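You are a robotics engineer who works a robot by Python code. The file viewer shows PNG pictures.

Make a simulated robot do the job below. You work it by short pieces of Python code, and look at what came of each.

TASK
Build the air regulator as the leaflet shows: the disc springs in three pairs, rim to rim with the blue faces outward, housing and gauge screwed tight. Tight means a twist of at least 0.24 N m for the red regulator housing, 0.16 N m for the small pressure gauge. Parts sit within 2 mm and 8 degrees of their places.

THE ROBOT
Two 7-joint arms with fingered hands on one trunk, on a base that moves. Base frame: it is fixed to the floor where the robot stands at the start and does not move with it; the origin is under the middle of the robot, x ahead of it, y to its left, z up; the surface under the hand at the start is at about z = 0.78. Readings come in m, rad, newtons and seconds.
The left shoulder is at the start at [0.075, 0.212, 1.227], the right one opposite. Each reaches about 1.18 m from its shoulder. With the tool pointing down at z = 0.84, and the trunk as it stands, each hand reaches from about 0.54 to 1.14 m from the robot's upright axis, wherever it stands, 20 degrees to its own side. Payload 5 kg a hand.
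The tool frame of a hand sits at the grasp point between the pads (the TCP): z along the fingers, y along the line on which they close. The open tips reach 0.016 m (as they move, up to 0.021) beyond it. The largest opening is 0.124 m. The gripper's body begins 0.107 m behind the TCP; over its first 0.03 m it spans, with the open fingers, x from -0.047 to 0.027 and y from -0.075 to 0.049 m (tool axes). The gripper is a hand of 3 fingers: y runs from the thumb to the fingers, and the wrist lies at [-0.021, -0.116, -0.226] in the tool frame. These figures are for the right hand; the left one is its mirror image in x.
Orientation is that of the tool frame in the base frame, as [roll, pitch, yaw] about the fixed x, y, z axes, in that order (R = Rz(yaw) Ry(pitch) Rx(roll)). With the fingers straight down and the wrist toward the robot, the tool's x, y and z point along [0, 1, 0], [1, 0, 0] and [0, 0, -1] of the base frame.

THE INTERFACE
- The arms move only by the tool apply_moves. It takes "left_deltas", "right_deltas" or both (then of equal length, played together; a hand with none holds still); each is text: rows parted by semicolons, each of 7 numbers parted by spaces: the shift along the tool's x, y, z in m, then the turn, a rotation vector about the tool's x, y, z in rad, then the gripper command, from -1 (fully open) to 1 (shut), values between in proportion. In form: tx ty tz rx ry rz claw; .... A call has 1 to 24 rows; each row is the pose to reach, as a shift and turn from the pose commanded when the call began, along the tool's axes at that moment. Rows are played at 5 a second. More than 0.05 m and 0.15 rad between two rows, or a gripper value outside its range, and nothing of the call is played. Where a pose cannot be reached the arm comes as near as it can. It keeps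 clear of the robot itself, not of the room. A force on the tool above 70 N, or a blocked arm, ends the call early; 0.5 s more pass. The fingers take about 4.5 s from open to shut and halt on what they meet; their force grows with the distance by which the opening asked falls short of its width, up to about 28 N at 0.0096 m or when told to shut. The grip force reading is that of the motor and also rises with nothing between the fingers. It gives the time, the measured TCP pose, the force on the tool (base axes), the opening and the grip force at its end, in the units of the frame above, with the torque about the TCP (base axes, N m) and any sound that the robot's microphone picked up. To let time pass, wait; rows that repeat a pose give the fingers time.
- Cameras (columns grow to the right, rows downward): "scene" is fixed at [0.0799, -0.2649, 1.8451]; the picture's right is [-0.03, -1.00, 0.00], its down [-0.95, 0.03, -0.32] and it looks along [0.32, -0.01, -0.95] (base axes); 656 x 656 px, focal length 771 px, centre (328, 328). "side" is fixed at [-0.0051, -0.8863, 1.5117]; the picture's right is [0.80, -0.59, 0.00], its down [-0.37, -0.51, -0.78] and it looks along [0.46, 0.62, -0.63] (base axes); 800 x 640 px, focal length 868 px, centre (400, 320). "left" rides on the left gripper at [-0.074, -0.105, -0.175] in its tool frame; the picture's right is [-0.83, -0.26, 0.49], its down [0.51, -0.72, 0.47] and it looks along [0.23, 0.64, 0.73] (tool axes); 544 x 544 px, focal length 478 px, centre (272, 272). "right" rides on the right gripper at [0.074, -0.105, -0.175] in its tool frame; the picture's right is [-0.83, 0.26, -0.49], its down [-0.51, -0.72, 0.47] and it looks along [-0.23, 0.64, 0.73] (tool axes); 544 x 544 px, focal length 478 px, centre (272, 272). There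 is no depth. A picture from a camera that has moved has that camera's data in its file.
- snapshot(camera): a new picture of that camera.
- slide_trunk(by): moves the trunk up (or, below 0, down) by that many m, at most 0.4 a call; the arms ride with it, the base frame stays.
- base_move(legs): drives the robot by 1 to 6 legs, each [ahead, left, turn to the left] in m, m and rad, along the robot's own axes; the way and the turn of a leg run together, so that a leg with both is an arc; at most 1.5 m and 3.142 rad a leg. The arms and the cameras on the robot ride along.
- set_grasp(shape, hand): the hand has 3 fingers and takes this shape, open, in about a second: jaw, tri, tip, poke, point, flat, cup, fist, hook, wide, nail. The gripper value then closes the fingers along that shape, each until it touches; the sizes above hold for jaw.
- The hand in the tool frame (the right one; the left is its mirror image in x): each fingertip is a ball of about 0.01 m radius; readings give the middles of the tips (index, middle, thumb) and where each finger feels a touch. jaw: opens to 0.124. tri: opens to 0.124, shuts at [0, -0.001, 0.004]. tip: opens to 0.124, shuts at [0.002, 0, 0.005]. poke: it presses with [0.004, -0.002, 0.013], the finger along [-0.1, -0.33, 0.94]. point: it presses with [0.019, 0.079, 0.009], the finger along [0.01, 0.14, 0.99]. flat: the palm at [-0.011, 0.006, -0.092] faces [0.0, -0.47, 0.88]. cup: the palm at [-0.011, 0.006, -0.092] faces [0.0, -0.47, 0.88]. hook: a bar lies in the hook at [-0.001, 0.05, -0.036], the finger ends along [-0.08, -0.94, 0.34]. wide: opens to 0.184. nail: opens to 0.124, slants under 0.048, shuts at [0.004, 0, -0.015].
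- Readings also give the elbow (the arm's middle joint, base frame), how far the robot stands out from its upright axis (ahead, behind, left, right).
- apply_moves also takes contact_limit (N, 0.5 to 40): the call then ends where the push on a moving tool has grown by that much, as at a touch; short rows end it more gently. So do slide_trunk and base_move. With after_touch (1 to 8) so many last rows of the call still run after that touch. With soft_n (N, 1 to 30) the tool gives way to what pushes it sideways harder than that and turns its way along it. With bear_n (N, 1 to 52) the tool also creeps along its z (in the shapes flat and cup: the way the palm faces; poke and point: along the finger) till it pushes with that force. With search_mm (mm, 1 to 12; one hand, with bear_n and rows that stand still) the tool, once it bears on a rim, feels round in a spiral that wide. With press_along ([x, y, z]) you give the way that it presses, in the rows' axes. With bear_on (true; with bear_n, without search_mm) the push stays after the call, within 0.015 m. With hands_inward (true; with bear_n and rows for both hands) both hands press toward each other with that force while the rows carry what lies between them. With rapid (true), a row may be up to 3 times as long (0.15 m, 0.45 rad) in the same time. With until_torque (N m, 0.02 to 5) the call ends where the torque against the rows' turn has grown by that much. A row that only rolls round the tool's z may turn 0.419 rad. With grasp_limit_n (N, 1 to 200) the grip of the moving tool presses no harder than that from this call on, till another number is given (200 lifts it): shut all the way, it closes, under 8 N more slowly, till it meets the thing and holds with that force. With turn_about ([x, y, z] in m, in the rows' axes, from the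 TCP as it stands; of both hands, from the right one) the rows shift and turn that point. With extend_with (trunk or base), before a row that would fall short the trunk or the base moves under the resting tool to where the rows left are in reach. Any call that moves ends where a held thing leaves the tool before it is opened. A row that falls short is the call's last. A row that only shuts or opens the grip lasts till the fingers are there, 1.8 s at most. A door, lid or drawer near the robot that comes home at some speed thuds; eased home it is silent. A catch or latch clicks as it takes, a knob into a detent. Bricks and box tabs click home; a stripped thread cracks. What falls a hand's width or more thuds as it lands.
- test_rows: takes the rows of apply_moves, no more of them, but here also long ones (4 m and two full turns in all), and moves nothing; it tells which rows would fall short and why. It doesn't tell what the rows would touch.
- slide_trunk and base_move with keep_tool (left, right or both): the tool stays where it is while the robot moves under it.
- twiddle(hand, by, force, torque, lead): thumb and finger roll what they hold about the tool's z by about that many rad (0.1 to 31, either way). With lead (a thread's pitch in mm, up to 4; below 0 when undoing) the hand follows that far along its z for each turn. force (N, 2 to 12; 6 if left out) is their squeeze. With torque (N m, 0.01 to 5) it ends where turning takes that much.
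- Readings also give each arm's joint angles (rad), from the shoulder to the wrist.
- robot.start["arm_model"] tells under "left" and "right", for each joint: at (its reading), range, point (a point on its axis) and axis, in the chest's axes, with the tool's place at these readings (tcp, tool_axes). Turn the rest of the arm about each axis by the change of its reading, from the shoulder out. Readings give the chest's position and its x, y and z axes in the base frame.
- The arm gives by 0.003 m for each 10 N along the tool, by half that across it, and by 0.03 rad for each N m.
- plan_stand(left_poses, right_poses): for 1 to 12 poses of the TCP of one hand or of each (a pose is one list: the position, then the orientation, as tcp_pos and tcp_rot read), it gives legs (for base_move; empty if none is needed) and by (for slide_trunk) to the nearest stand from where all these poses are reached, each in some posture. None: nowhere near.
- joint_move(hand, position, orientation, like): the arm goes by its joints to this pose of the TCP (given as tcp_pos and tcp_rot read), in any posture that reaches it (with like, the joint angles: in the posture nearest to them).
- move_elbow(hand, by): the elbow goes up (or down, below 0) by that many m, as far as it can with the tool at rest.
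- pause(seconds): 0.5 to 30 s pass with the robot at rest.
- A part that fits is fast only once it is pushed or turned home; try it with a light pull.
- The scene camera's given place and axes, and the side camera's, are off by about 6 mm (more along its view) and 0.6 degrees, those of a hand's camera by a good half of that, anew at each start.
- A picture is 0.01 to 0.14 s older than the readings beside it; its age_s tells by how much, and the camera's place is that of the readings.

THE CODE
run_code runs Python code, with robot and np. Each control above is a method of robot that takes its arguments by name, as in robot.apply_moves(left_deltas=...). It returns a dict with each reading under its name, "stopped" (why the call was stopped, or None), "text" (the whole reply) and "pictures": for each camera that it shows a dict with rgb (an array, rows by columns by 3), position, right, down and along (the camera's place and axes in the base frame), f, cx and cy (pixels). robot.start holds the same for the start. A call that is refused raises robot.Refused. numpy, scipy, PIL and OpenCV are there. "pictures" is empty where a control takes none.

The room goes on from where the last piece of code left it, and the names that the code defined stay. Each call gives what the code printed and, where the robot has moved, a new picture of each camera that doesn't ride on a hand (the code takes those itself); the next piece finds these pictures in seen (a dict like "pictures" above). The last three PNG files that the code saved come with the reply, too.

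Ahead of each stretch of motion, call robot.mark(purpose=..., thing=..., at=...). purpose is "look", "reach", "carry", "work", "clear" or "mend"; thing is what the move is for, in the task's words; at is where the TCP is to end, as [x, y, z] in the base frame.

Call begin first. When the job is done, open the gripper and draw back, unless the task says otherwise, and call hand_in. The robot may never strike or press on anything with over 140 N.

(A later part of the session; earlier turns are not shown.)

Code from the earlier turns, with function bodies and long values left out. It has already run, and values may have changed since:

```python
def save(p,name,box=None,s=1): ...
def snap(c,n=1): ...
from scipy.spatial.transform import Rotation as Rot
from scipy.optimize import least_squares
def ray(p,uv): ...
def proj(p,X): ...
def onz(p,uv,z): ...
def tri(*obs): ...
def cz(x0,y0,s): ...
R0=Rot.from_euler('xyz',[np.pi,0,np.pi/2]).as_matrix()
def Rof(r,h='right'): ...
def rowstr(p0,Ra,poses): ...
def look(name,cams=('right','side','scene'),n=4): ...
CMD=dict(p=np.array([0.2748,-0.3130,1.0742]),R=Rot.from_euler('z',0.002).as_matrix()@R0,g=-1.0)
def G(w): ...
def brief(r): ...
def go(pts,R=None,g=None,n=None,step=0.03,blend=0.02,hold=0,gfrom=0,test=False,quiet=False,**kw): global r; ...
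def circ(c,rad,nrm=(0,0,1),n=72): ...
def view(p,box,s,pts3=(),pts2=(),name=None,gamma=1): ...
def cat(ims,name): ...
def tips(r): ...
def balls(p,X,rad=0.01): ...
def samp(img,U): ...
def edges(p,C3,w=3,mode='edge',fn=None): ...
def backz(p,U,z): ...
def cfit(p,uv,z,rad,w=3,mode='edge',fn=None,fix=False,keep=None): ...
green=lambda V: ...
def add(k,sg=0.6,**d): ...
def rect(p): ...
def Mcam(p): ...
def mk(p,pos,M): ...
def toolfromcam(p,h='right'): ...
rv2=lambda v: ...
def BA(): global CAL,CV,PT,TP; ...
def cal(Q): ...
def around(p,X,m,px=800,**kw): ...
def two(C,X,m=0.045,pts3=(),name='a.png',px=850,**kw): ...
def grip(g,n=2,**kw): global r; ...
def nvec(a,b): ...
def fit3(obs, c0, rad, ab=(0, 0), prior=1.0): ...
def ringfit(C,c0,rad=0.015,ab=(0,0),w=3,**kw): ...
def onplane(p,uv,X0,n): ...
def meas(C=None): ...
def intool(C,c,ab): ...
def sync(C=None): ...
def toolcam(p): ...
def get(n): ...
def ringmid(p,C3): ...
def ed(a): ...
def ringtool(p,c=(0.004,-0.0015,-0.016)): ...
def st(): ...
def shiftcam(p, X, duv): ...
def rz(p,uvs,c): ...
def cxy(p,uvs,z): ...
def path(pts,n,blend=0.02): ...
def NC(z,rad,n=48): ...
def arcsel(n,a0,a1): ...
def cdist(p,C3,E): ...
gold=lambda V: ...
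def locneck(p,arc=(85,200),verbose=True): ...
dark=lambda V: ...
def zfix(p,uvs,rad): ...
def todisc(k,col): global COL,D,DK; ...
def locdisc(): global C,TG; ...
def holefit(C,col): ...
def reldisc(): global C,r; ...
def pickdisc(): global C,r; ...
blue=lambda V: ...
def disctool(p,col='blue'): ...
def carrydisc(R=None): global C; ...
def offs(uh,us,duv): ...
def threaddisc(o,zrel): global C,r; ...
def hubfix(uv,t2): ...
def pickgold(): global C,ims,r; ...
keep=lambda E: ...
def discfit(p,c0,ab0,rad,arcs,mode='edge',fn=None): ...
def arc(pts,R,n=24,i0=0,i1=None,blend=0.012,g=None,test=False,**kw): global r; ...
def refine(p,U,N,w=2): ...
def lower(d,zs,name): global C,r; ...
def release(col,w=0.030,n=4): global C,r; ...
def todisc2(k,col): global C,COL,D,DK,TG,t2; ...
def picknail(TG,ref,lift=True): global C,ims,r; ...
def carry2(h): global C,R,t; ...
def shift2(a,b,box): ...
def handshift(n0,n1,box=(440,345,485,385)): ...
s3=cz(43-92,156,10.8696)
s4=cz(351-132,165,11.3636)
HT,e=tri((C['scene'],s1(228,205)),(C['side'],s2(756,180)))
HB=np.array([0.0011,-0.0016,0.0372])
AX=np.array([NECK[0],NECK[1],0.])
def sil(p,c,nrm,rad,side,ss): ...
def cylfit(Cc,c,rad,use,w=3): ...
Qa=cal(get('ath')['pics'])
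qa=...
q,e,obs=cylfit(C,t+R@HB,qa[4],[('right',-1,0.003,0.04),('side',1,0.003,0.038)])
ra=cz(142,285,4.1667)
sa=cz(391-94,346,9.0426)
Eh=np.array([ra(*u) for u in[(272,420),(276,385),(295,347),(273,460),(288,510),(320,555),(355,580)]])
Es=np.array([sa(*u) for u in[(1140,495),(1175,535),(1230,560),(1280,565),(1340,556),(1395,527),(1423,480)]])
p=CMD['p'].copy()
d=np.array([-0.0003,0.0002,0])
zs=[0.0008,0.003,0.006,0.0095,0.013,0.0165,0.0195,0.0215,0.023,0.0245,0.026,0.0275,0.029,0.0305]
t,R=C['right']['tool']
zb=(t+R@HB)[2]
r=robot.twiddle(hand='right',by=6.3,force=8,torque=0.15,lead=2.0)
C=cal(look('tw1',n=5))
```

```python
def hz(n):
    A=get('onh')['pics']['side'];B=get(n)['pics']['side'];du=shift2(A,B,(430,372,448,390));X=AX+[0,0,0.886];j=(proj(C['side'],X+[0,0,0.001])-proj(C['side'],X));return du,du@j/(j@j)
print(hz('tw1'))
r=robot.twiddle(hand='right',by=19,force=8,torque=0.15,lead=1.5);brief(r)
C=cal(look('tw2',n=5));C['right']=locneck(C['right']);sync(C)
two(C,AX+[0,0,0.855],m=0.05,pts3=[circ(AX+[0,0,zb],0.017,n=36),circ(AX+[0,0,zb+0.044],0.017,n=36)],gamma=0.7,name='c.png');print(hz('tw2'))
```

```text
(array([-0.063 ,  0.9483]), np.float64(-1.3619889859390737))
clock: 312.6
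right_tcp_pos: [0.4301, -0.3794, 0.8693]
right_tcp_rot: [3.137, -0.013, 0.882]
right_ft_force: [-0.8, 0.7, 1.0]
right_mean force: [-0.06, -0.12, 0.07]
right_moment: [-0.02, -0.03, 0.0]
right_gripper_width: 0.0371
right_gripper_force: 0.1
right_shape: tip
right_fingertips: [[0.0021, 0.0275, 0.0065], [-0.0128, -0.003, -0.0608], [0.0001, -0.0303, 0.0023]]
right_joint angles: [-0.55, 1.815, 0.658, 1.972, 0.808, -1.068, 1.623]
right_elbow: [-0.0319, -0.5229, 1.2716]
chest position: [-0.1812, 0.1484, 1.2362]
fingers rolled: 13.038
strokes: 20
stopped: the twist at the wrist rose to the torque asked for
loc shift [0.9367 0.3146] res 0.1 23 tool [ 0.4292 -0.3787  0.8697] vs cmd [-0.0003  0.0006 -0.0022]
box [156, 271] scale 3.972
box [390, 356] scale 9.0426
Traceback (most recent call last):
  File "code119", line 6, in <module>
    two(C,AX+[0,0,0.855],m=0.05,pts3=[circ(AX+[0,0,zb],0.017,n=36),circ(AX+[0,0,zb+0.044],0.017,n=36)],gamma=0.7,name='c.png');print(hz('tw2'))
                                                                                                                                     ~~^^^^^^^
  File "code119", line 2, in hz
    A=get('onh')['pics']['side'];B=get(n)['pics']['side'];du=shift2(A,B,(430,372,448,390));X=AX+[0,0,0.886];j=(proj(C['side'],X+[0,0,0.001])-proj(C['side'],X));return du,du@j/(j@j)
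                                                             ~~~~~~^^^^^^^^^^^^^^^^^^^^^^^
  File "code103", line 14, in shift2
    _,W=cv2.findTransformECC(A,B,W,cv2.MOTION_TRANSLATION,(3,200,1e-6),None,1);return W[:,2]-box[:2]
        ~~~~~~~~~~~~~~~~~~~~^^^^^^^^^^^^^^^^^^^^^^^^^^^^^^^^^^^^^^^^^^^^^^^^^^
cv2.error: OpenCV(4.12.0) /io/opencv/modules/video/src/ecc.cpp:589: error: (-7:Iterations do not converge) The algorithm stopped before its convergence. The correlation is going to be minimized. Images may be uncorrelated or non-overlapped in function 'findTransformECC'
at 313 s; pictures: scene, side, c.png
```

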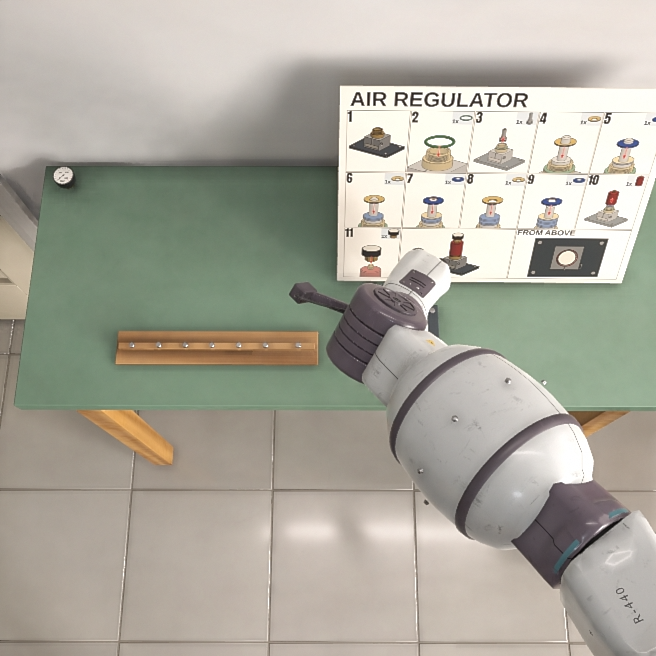

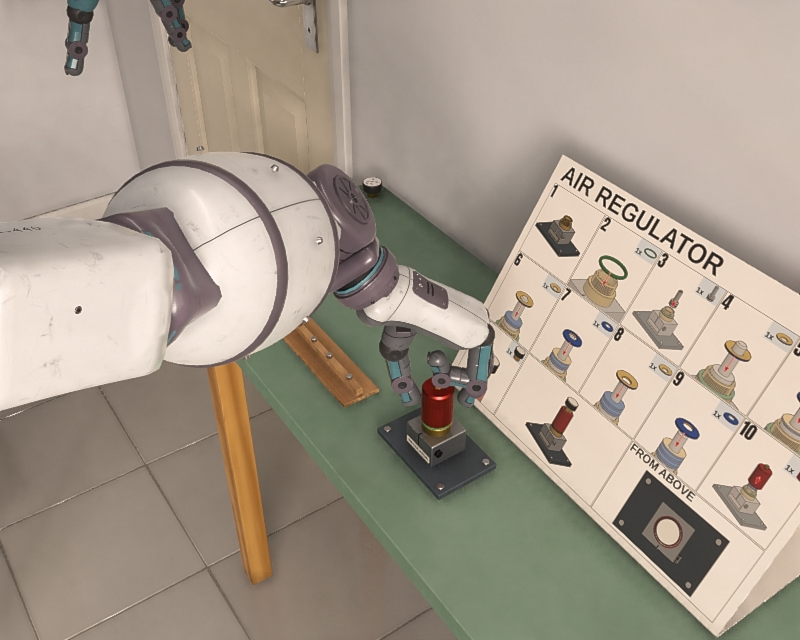

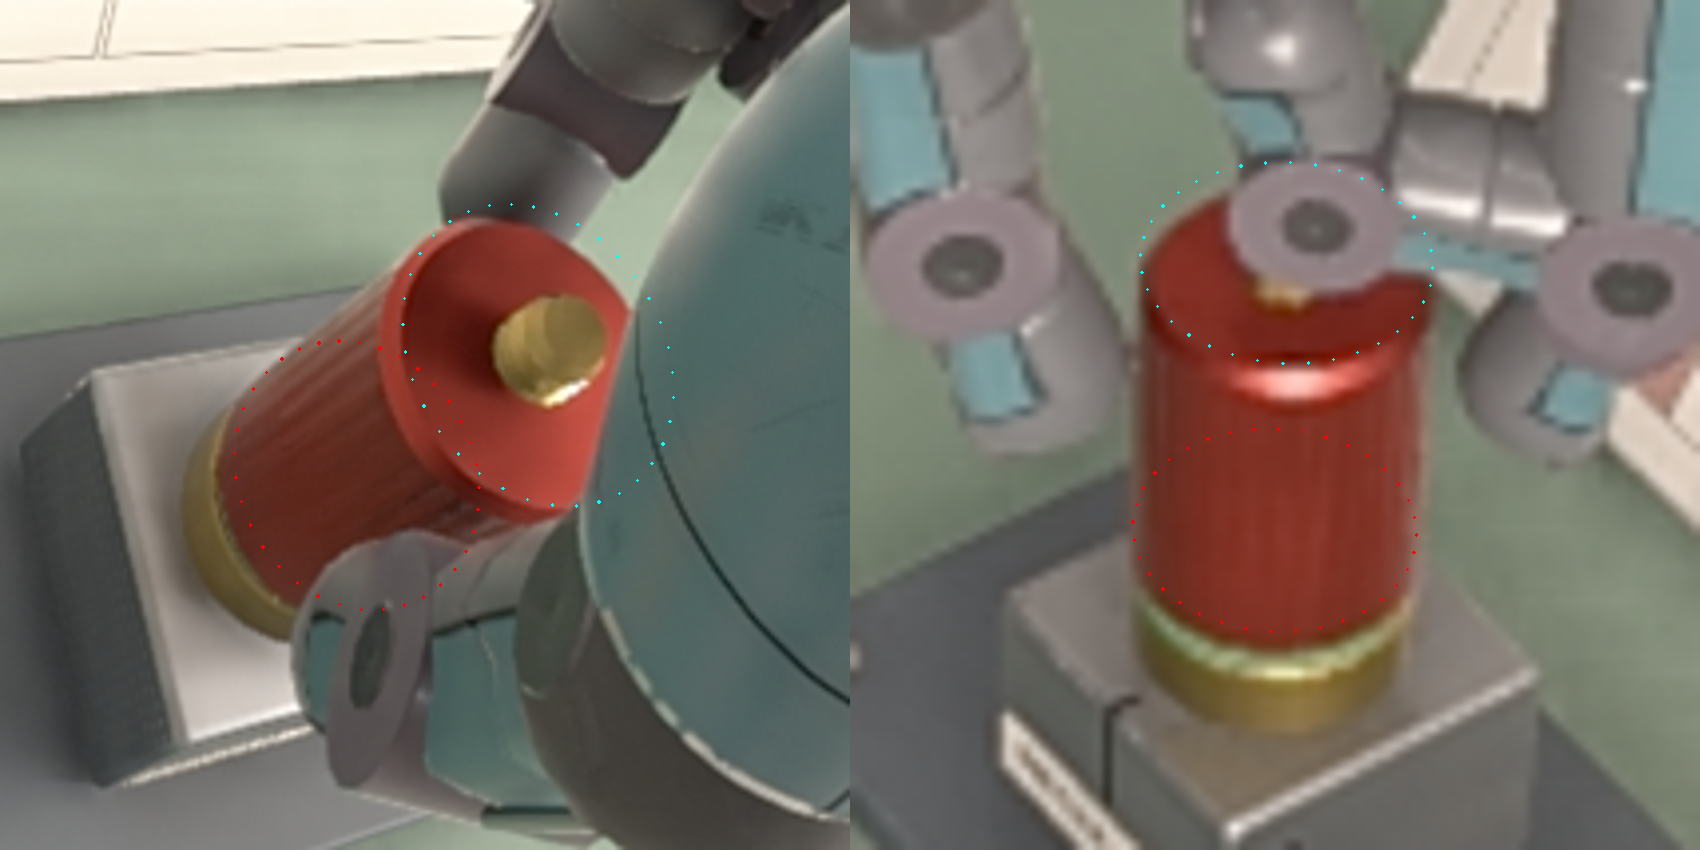

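```python
t,R=C['right']['tool'];ax=R.T@(AX+[0,0,t[2]]-t);print('axis in tool',ax)
r=robot.apply_moves(right_deltas='0 0 0 0 0 0 1',grasp_limit_n=22);CMD['g']=1;st();print(r['right_moment'],r['right_tcp_rot'])
P0=look('tg0',cams=('right','side'),n=3)
def turn(step,n,tq,lead=0.0015,ab=(0.0012,-0.0012,0)):
    global r
    r=robot.apply_moves(right_deltas='; '.join('0 0 %.5f 0 0 %.4f 1'%(lead*step*i/(2*np.pi),step*i) for i in range(1,n+1)),until_torque=tq,turn_about=list(ab));brief(r)
turn(0.035,24,0.29)
C=cal(look('tg1',n=4));sync(C)
print([robot.snapshot(camera='right').get('right_moment') for i in range(3)])
cat([view(P0['right'],(170,290,350,470),4.7,gamma=0.7),view(C['right'],(170,290,350,470),4.7,gamma=0.7)],'a.png')
```

```text
axis in tool [-0.0005 -0.0008 -0.    ]
313.9 0.028 21.2 [[0.0035, 0.0215, 0.0044], [-0.0131, -0.0043, -0.0652], [-0.0004, -0.026, 0.0027]] [[0.0017, 0.0165, 0.0058], None, [0.0009, -0.019, 0.0026]] [0.04, -0.2, 0.04] None
[-0.03, -0.02, -0.02] [3.137, -0.013, 0.882]
clock: 319.9
right_tcp_pos: [0.4294, -0.3802, 0.8677]
right_tcp_rot: [3.14, -0.013, 0.409]
right_ft_force: [1.3, 0.2, 1.4]
right_moment: [-0.01, -0.04, 0.26]
right_gripper_width: 0.0258
right_gripper_force: 22.5
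right_shape: tip
right_fingertips: [[0.0026, 0.0225, 0.0048], [-0.0123, -0.0014, -0.0706], [0.0003, -0.0256, 0.0025]]
right_touch: [[0.0007, 0.0156, 0.0054], -, [0.0016, -0.0186, 0.0031]]
right_joint angles: [-0.609, 1.957, 0.689, 1.93, 0.939, -1.335, 2.063]
right_elbow: [0.0277, -0.4965, 1.2919]
right joints allow a turn about the tool's z of: [1.396, -4.363]
chest position: [-0.1816, 0.1486, 1.236]
stopped in row 16 (right hand): the torque grew by the amount asked; the commanded pose is now the measured one
[None, None, None]
at 320 s; pictures: scene, side, a.png
```

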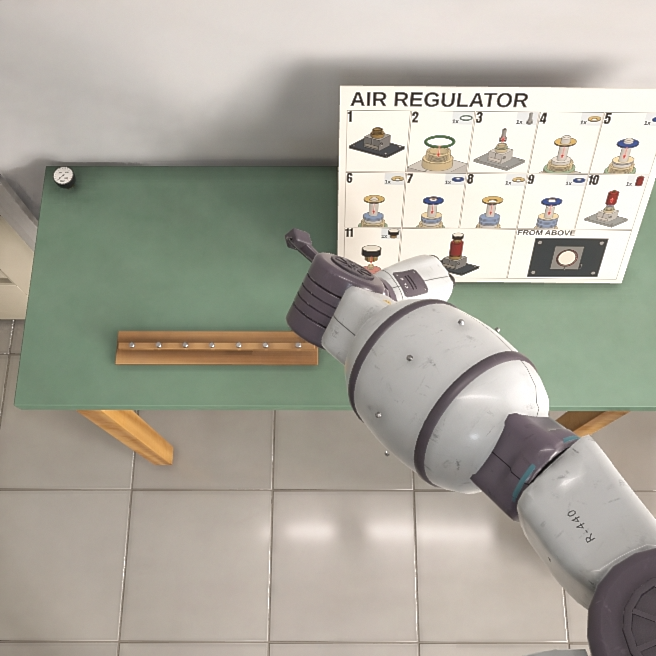

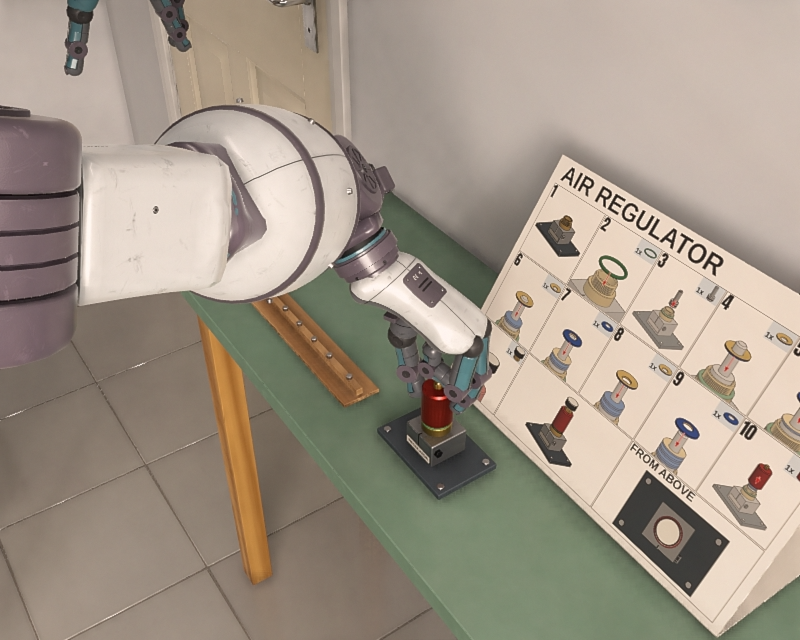

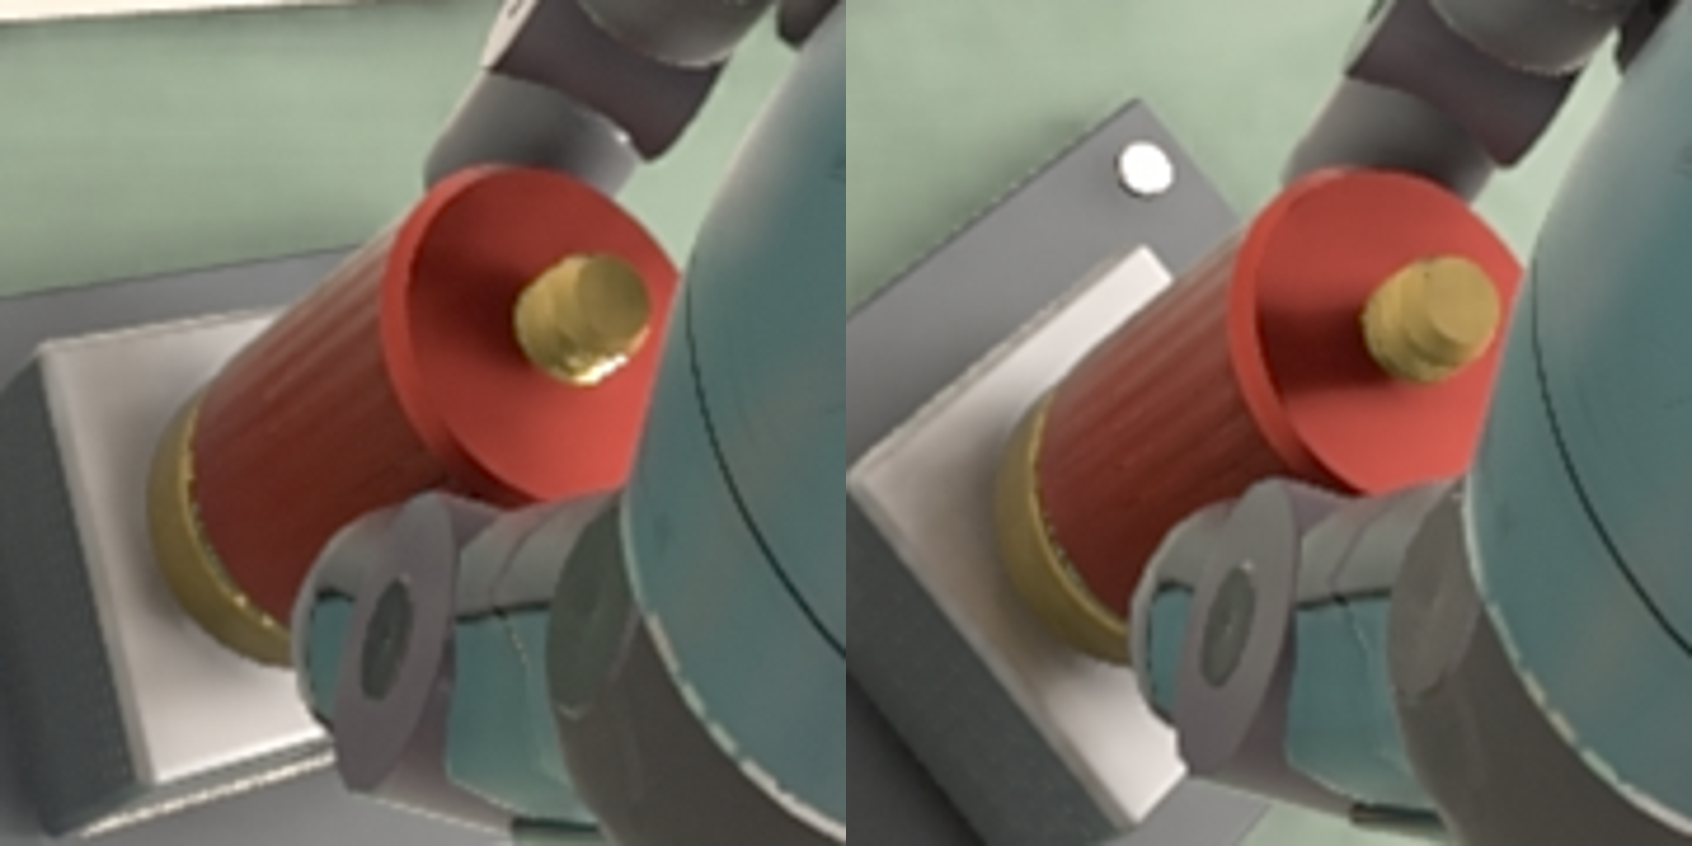

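```python
turn(0.03,6,0.10)
C=cal(look('tg2',n=4));sync(C)
two(C,AX+[0,0,0.85],m=0.045,gamma=0.7,name='b.png')
```

```text
clock: 321.3
right_tcp_pos: [0.4288, -0.3784, 0.8681]
right_tcp_rot: [3.138, -0.018, 0.33]
right_ft_force: [-0.8, -0.5, -0.3]
right_moment: [-0.02, -0.03, 0.28]
right_gripper_width: 0.0258
right_gripper_force: 22.1
right_shape: tip
right_fingertips: [[0.0026, 0.0225, 0.0048], [-0.0123, -0.0014, -0.0706], [-0.0014, -0.0259, 0.003]]
right_touch: [[0.0014, 0.0156, 0.0053], -, [0.0003, -0.0183, 0.0031]]
right_joint angles: [-0.62, 1.977, 0.696, 1.918, 0.969, -1.372, 2.136]
right_elbow: [0.0391, -0.4925, 1.2967]
right joints allow a turn about the tool's z of: [1.222, -4.538]
chest position: [-0.1811, 0.149, 1.236]
stopped in row 4 (right hand): the torque grew by the amount asked; the commanded pose is now the measured one
box [165, 286] scale 4.4737
box [395, 364] scale 10.119
at 321 s; pictures: scene, side, b.png
```

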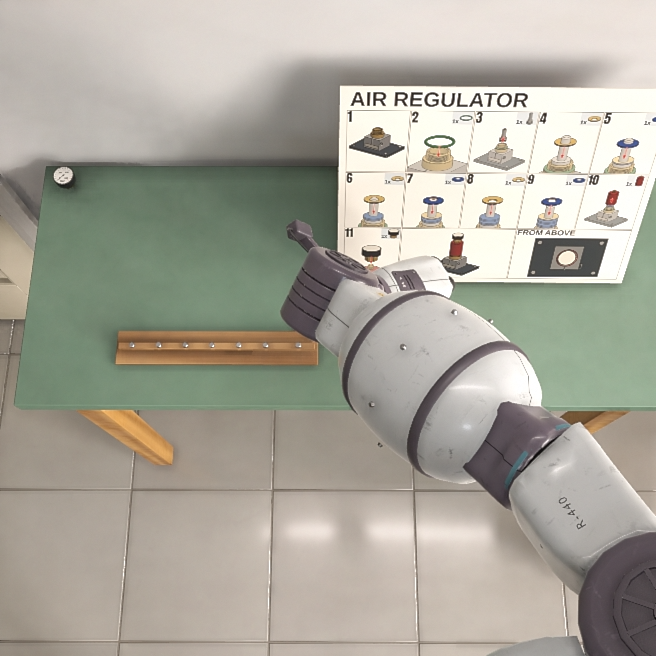

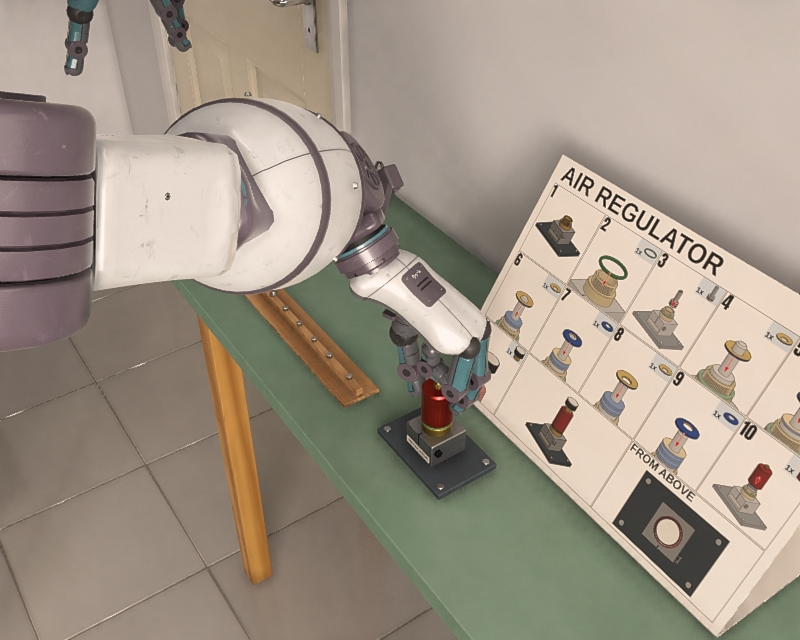

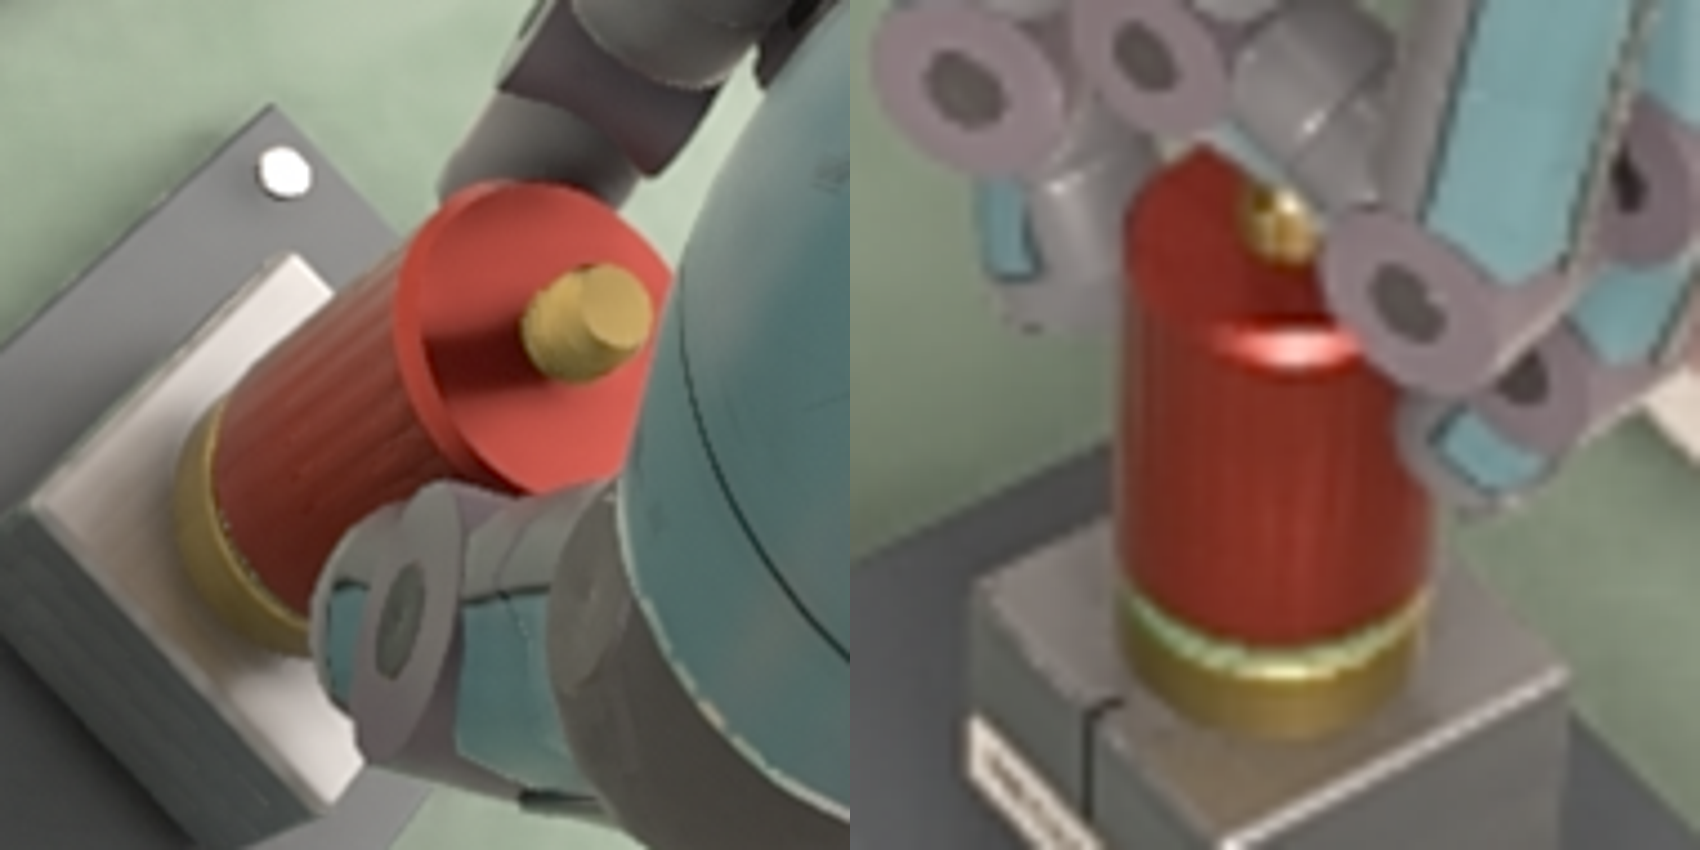

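```python
Qa=cal(get('ath')['pics']);Qs=cal(get('tg2')['pics']);Qd=cal(get('atd0')['pics'])
cat([view(Qa['right'],(0,0,220,240),3.5),view(Qd['side'],(280,0,440,240),3.5),view(Qs['scene'],(0,100,140,340),3.5)],'a.png')
am=robot.start['arm_model'];print(am['right'].keys() if isinstance(am['right'],dict) else am['right'])
print(am['right'])
```

```text
dict_keys(['at', 'range', 'point', 'axis', 'slides', 'tcp', 'tool_axes'])
{'at': [0.75189, 2.2719, -0.51644, 2.32897, 1.49871, -0.44576, 0.75084], 'range': [[-1.15192, 2.96706], [-0.40143, 2.56563], [-2.56563, 2.56563], [0.03491, 2.51327], [-2.86234, 2.86234], [-2.00713, 2.00713], [-3.00197, 3.00197]], 'point': [[0.02, -0.128, 0.0], [0.02, -0.2117, 0.0], [-0.0433, -0.3214, 0.0676], [-0.1587, -0.5887, 0.2368], [-0.0138, -0.5749, 0.2439], [0.2719, -0.4866, 0.216], [0.3218, -0.4866, 0.1929]], 'axis': [[0.0, -1.0, 0.0], [-0.7304, 0.0, -0.683], [-0.4406, -0.7641, 0.4712], [-0.0931, 0.561, 0.8226], [0.9513, 0.2941, -0.0929], [0.2865, -0.7314, 0.6188], [0.9075, 0.0001, -0.4201]], 'slides': [False, False, False, False, False, False, False], 'tcp': [0.4804, -0.4652, 0.0718], 'tool_axes': [[0.0001, 1.0, 0.0004], [0.8816, -0.0003, 0.472], [0.472, 0.0003, -0.8816]]}
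at 321 s; pictures: a.png
```

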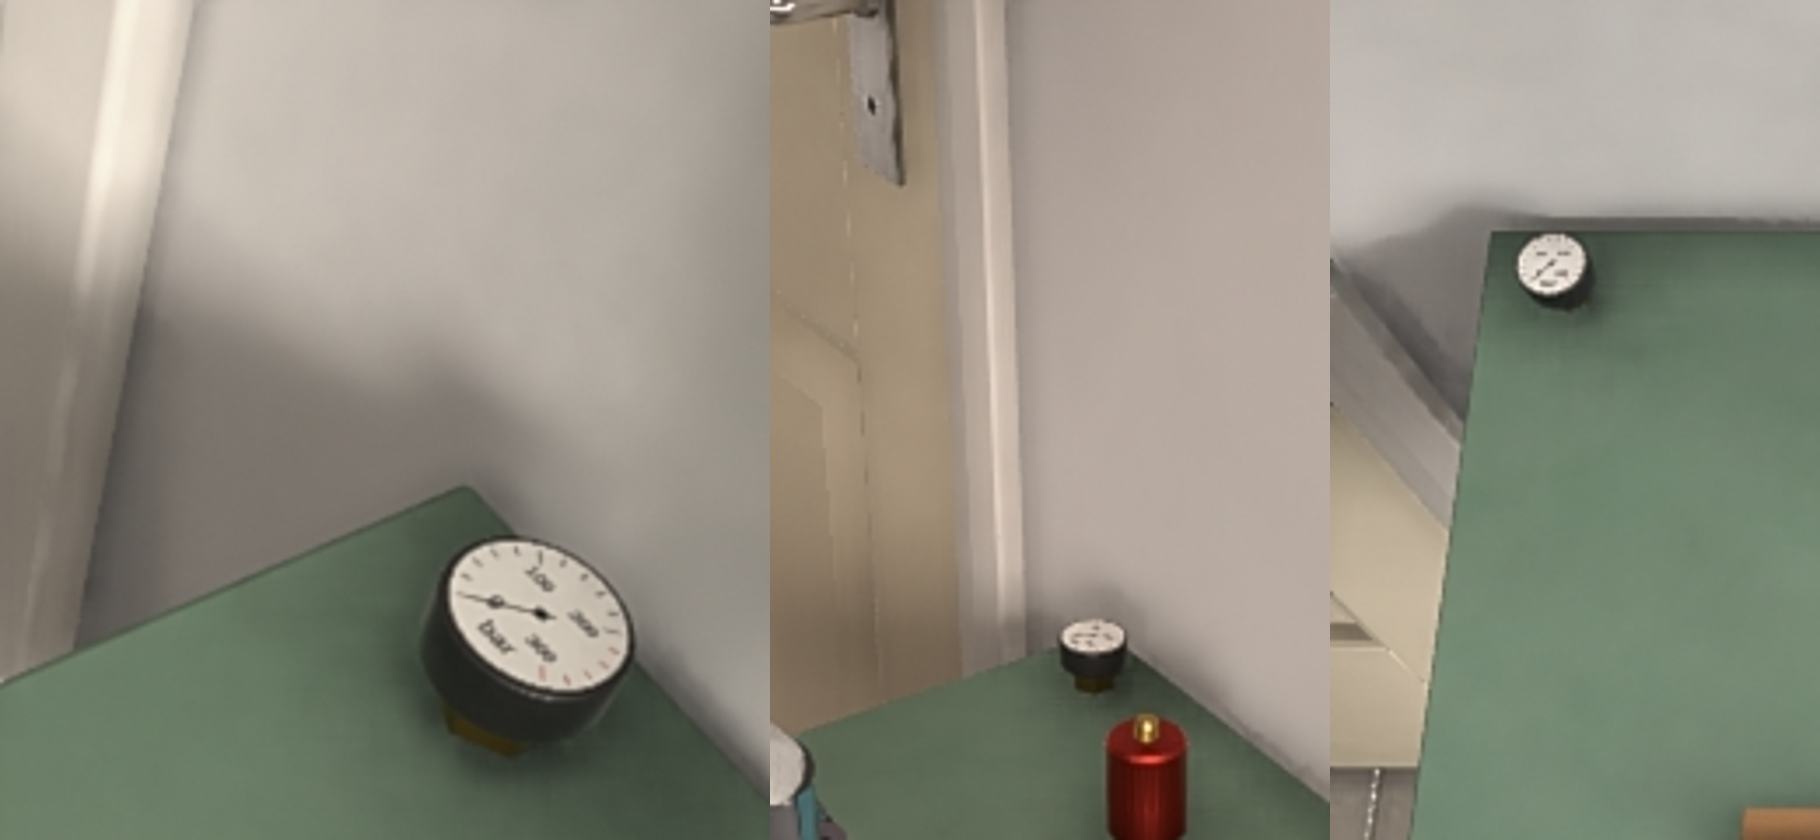

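```python
a1=cz(0,0,3.5);a2=cz(280-220,0,3.5);a3=cz(-380,100,3.5)
obs=[(Qa['right'],a1(195,5)),(Qa['right'],a1(140,300)),(Qa['right'],a1(76,645)),(Qd['side'],a2(1006,5)),(Qd['side'],a2(1026,640)),(Qs['scene'],a3(1345,283)),(Qs['scene'],a3(1460,441))]
A=[];b=[]
for p,uv in obs:
    o,d=ray(p,uv);n=np.array([d[1],-d[0]]);n/=np.linalg.norm(n);A.append(n);b.append(n@o[:2])
W=np.linalg.lstsq(np.array(A),np.array(b),rcond=None)[0];print('frame/wall corner',W,np.array(A)@W-b)
e1=onz(Qs['scene'],(46.3,166.3),0.78);e2=onz(Qs['scene'],(335,166.5),0.78);print('table edge',e1,e2,(e1[0]-e2[0])/(e1[1]-e2[1]))
print('wall at gauge',W[0]-(W[1]-0.116)*(e1[0]-e2[0])/(e1[1]-e2[1]))
GT,e=tri((Qa['right'],a1(541,613)),(Qs['scene'],s3(1222,212)),(Qd['side'],s4(1742,192)));print(GT,e)
cat([around(Qa['right'],GT-[0,0,0.01],0.03,800,gamma=0.5,pts3=[circ(GT,0.015,n=36),circ(GT-[0,0,0.013],0.015,n=36),circ([GT[0],GT[1],0.78],0.009,n=24)]),around(Qd['side'],GT-[0,0,0.01],0.03,800,gamma=0.5,pts3=[circ(GT,0.015,n=36),circ(GT-[0,0,0.013],0.015,n=36),circ([GT[0],GT[1],0.78],0.009,n=24)])],'c.png')
```

```text
frame/wall corner [0.7429 0.2506] [-0.0016 -0.0018 -0.0024  0.0004  0.0009  0.      0.0045]
table edge [0.7223 0.1529 0.78  ] [ 0.7053 -0.299   0.78  ] 0.037543422552856975
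wall at gauge 0.7378391706947227
[0.6903 0.1158 0.8049] [array([-0.1,  0.3]), array([-0., -0.]), array([ 0.1, -0.1])]
box [96, 133] scale 7.5472
box [353, 168] scale 21.0526
at 321 s; pictures: c.png
```

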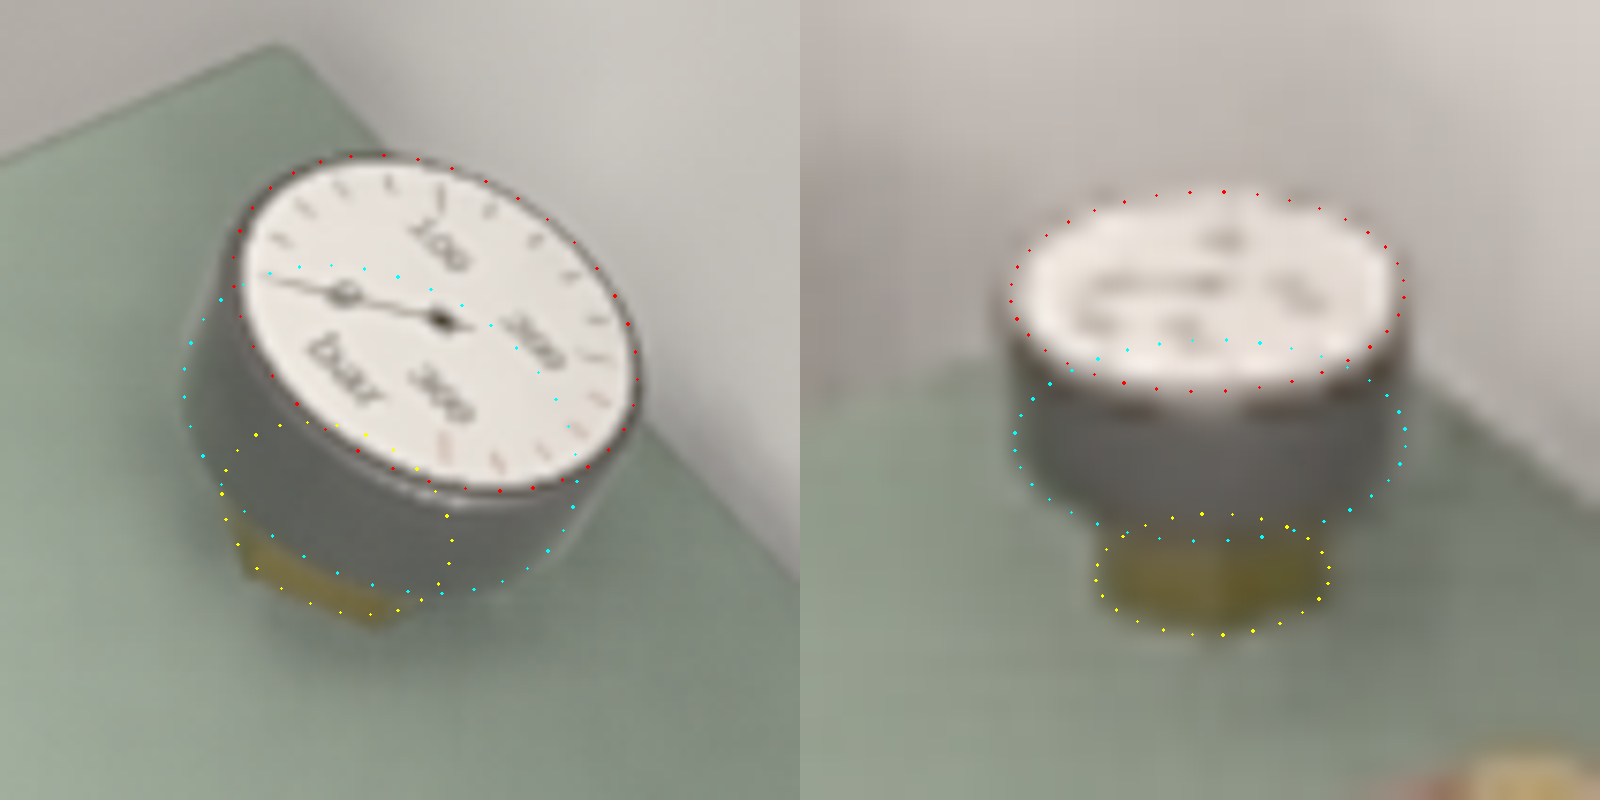

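```python
def RGa(yaw,lam): return rv2([0,0,np.radians(yaw-90)])@rv2([0,-np.radians(lam),0])@rv2([0,0,np.pi/2])@rv2([0,-0.03,0])@R0
GP=np.array([0.0012,-0.0013,0.004])
for yaw,lam in[(80,20),(75,20),(80,28),(70,25),(85,15)]:
    Rg=RGa(yaw,lam);T=np.array([GT[0],GT[1],0.7985])-Rg@GP;p=CMD['p'];rv=Rot.from_matrix(CMD['R'].T@Rg).as_rotvec()
    way=[(p+[0,0,0.06],0),([0.44,-0.27,0.93],0.35),([0.54,-0.08,0.91],0.75),(T+[-0.035,-0.01,0.06],1),(T,1)]
    print(yaw,lam,'wrist',T+Rg@[-0.021,-0.116,-0.226],robot.test_rows(right_deltas=rowstr(p,CMD['R'],[(np.array(x),CMD['R']@rv2(rv*u),0.2) for x,u in way]))['text'].split('\n')[0])
```

```text
80 20 wrist [0.6135 0.0059 1.0189] right hand would fall short: row 4, 5 (row 4: joint 1, 2 at its end (1 is at the shoulder); short by 0.007 m and 0.017 rad; another posture of the arm reaches the last pose; with extend_with the robot looks for a place from which the rows are in reach)
75 20 wrist [0.6042 0.0131 1.0189] right hand would fall short: row 4, 5 (row 4: joint 1, 2 at its end (1 is at the shoulder); short by 0.006 m and 0.017 rad; another posture of the arm reaches the last pose; with extend_with the robot looks for a place from which the rows are in reach)
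80 28 wrist [0.5838 0.0112 1.0089] right hand would fall short: row 5 (row 5: joint 1, 2 at its end (1 is at the shoulder); short by 0.059 m and 0.0 rad; another posture of the arm reaches the last pose; with extend_with the robot looks for a place from which the rows are in reach)
70 25 wrist [0.5777 0.0275 1.0131] right hand would fall short: row 5 (row 5: joint 1, 2 at its end (1 is at the shoulder); short by 0.068 m and 0.0 rad; another posture of the arm reaches the last pose; with extend_with the robot looks for a place from which the rows are in reach)
85 15 wrist [ 0.6427 -0.002   1.023 ] right hand would fall short: row 4, 5 (row 4: joint 1, 2 at its end (1 is at the shoulder); short by 0.02 m and 0.052 rad; another posture of the arm reaches the last pose; with extend_with the robot looks for a place from which the rows are in reach)
at 321 s; pictures: scene, side
```

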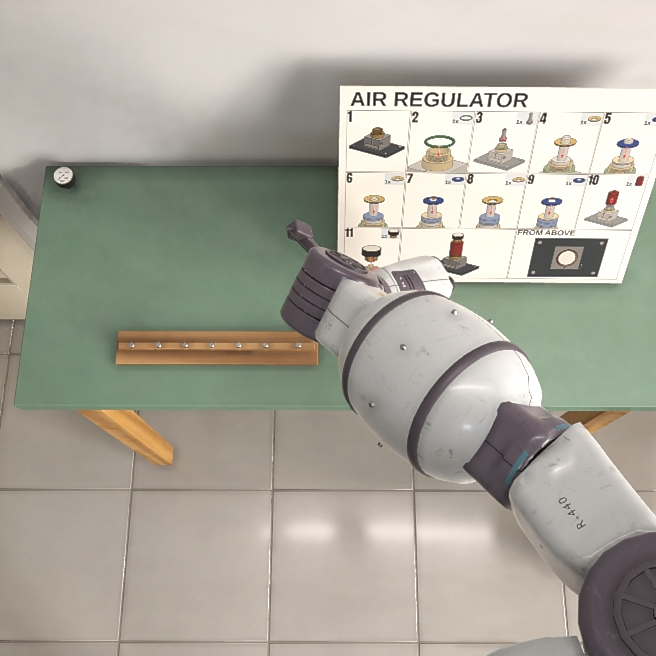

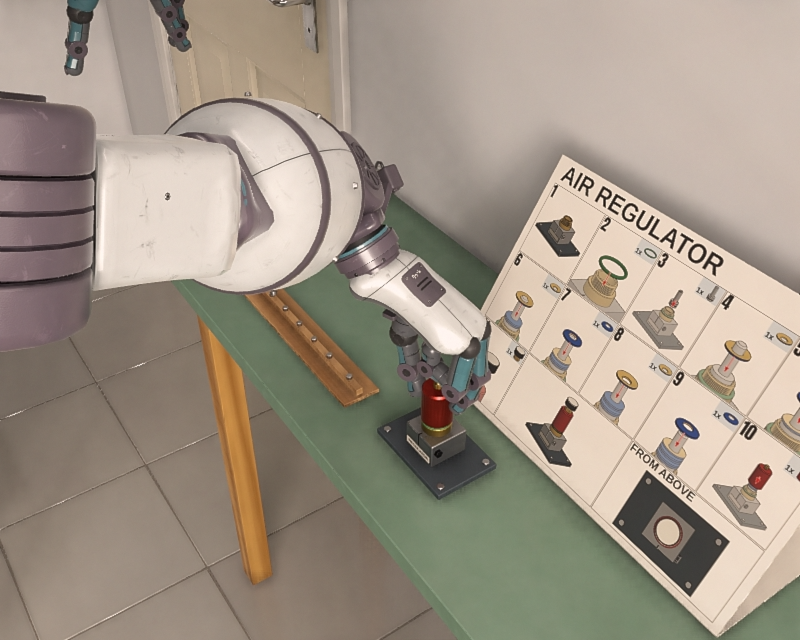

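```python
Rg=RGa(80,20);Tg=np.array([GT[0],GT[1],0.7985])-Rg@GP
eul=lambda R:Rot.from_matrix(R).as_euler('xyz').tolist()
Rs=rv2([0,0,np.radians(-60)])@Rg
print(robot.plan_stand(right_poses=[[*Tg,*eul(Rg)],[*(Tg+[-0.035,-0.01,0.06]),*eul(Rg)],[0.43,-0.38,0.91,*eul(Rs)],[0.43,-0.38,0.90,*eul(R0)]])['text'])
print('room corner',onz(Qd['side'],(143,218),0))
print(r['text'])
# own kinematics, to see how much turn of the base gives margin
AM=am['right'];
def fk(q):
    M=np.eye(3);o=np.zeros(3);P=[]
    for i in range(7):
        a=np.array(AM['axis'][i]);pt=np.array(AM['point'][i]);Ri=rv2(a/np.linalg.norm(a)*(q[i]-AM['at'][i]));P.append(o+M@pt);o=o+M@(pt-Ri@pt);M=M@Ri
    return o+M@AM['tcp'],M@np.array(AM['tool_axes']).T,np.array(P)
print([k for k in r if 'chest' in k or 'robot' in k])
```

```text
legs: [[0.075, 0.0, 0.0]]
by: 0.0
room corner [0.7534 1.5071 0.    ]
clock: 321.3
left_tcp_pos: [0.3615, 0.1863, 1.0749]
left_tcp_rot: [-3.142, 0.0, 1.574]
left_ft_force: [-0.1, -0.2, -0.1]
left_moment: [0.0, 0.0, 0.01]
left_gripper_width: 0.1239
left_gripper_force: 0.0
left_shape: jaw
left_fingertips: [[-0.0091, 0.0717, 0.0047], [0.0163, 0.0715, 0.0049], [0.0004, -0.072, 0.0021]]
left_joint angles: [1.658, 0.564, -0.944, 2.297, 0.841, -2.009, 1.278]
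left_elbow: [0.2304, 0.5909, 1.082]
right_tcp_pos: [0.4288, -0.3784, 0.8681]
right_tcp_rot: [3.138, -0.018, 0.33]
right_ft_force: [-0.8, -0.5, -0.3]
right_moment: [-0.02, -0.03, 0.28]
right_gripper_width: 0.0258
right_gripper_force: 22.1
right_shape: tip
right_fingertips: [[0.0026, 0.0225, 0.0048], [-0.0123, -0.0014, -0.0706], [-0.0014, -0.0259, 0.003]]
right_touch: [[0.0014, 0.0156, 0.0053], -, [0.0003, -0.0183, 0.0031]]
right_joint angles: [-0.62, 1.977, 0.696, 1.918, 0.969, -1.372, 2.136]
right_elbow: [0.0391, -0.4925, 1.2967]
right joints allow a turn about the tool's z of: [1.222, -4.538]
trunk travel left (down, up): [-0.422, 0.142]
robot x, y, heading: [-0.2374, 0.146, 0.003]
stands out: [0.711, 0.263, 0.534, 0.735]
chest position: [-0.1811, 0.149, 1.236]
chest axes: [[0.8817, 0.0013, -0.4718], [-0.0014, 1.0, 0.0001], [0.4718, 0.0006, 0.8817]]
stopped in row 4 (right hand): the torque grew by the amount asked; the commanded pose is now the measured one
['robot x, y, heading', 'chest position', 'chest axes']
at 321 s; pictures: scene, side
```

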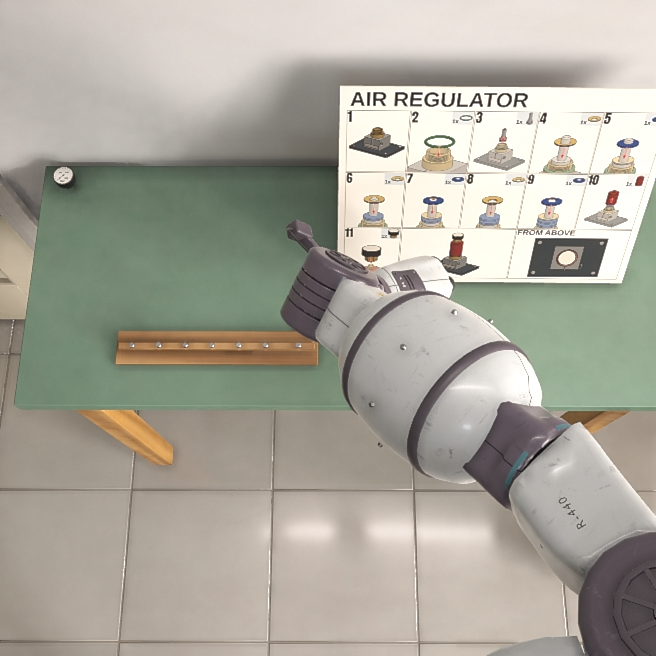

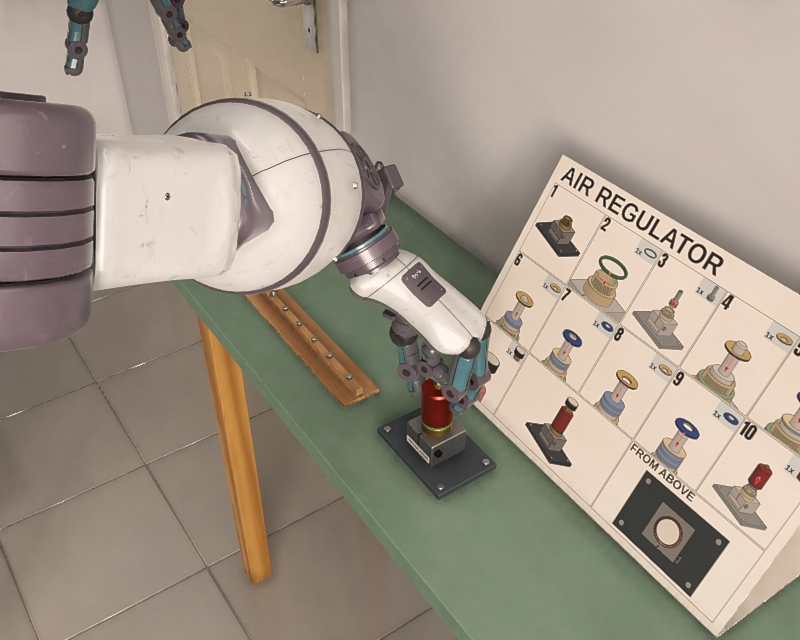

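```python
B0=np.array([-0.2374,0.146,0])
def simbase(ax,ay,th,way):
    Ri=rv2([0,0,-th]);return [(B0+Ri@(np.array(x)-B0-[ax,ay,0]),Ri@R,0.2) for x,R in way]
p=CMD['p']
for ax,ay,th in[(0,0,0.16),(0.04,0,0.12),(0.04,0.0,0.18),(0.0,0.12,0.0),(0.04,0.12,0)]:
    Rm=rv2([0,0,np.radians(-20)])@R0
    first=[(p+[0,0,0.06],CMD['R'],0.2),(np.array([0.42,-0.27,0.93]),Rm,0.2)]
    way=[([0.56,-0.05,0.91],RGa(45,12)),(Tg+[-0.035,-0.01,0.06],Rg),(Tg+[0,0.02,0],Rg),(Tg+[-0.035,-0.01,0.06],Rg),([0.45,-0.27,0.93],rv2([0,0,-0.6])@Rg),([0.43,-0.38,0.905],Rs)]
    print(ax,ay,th,robot.test_rows(right_deltas=rowstr(p,CMD['R'],first+simbase(ax,ay,th,way)))['text'].split('\n')[0])
```

```text
0 0 0.16 every row is in reach
0.04 0 0.12 every row is in reach
0.04 0.0 0.18 every row is in reach
0.0 0.12 0.0 every row is in reach
0.04 0.12 0 every row is in reach
at 321 s; pictures: scene, side
```

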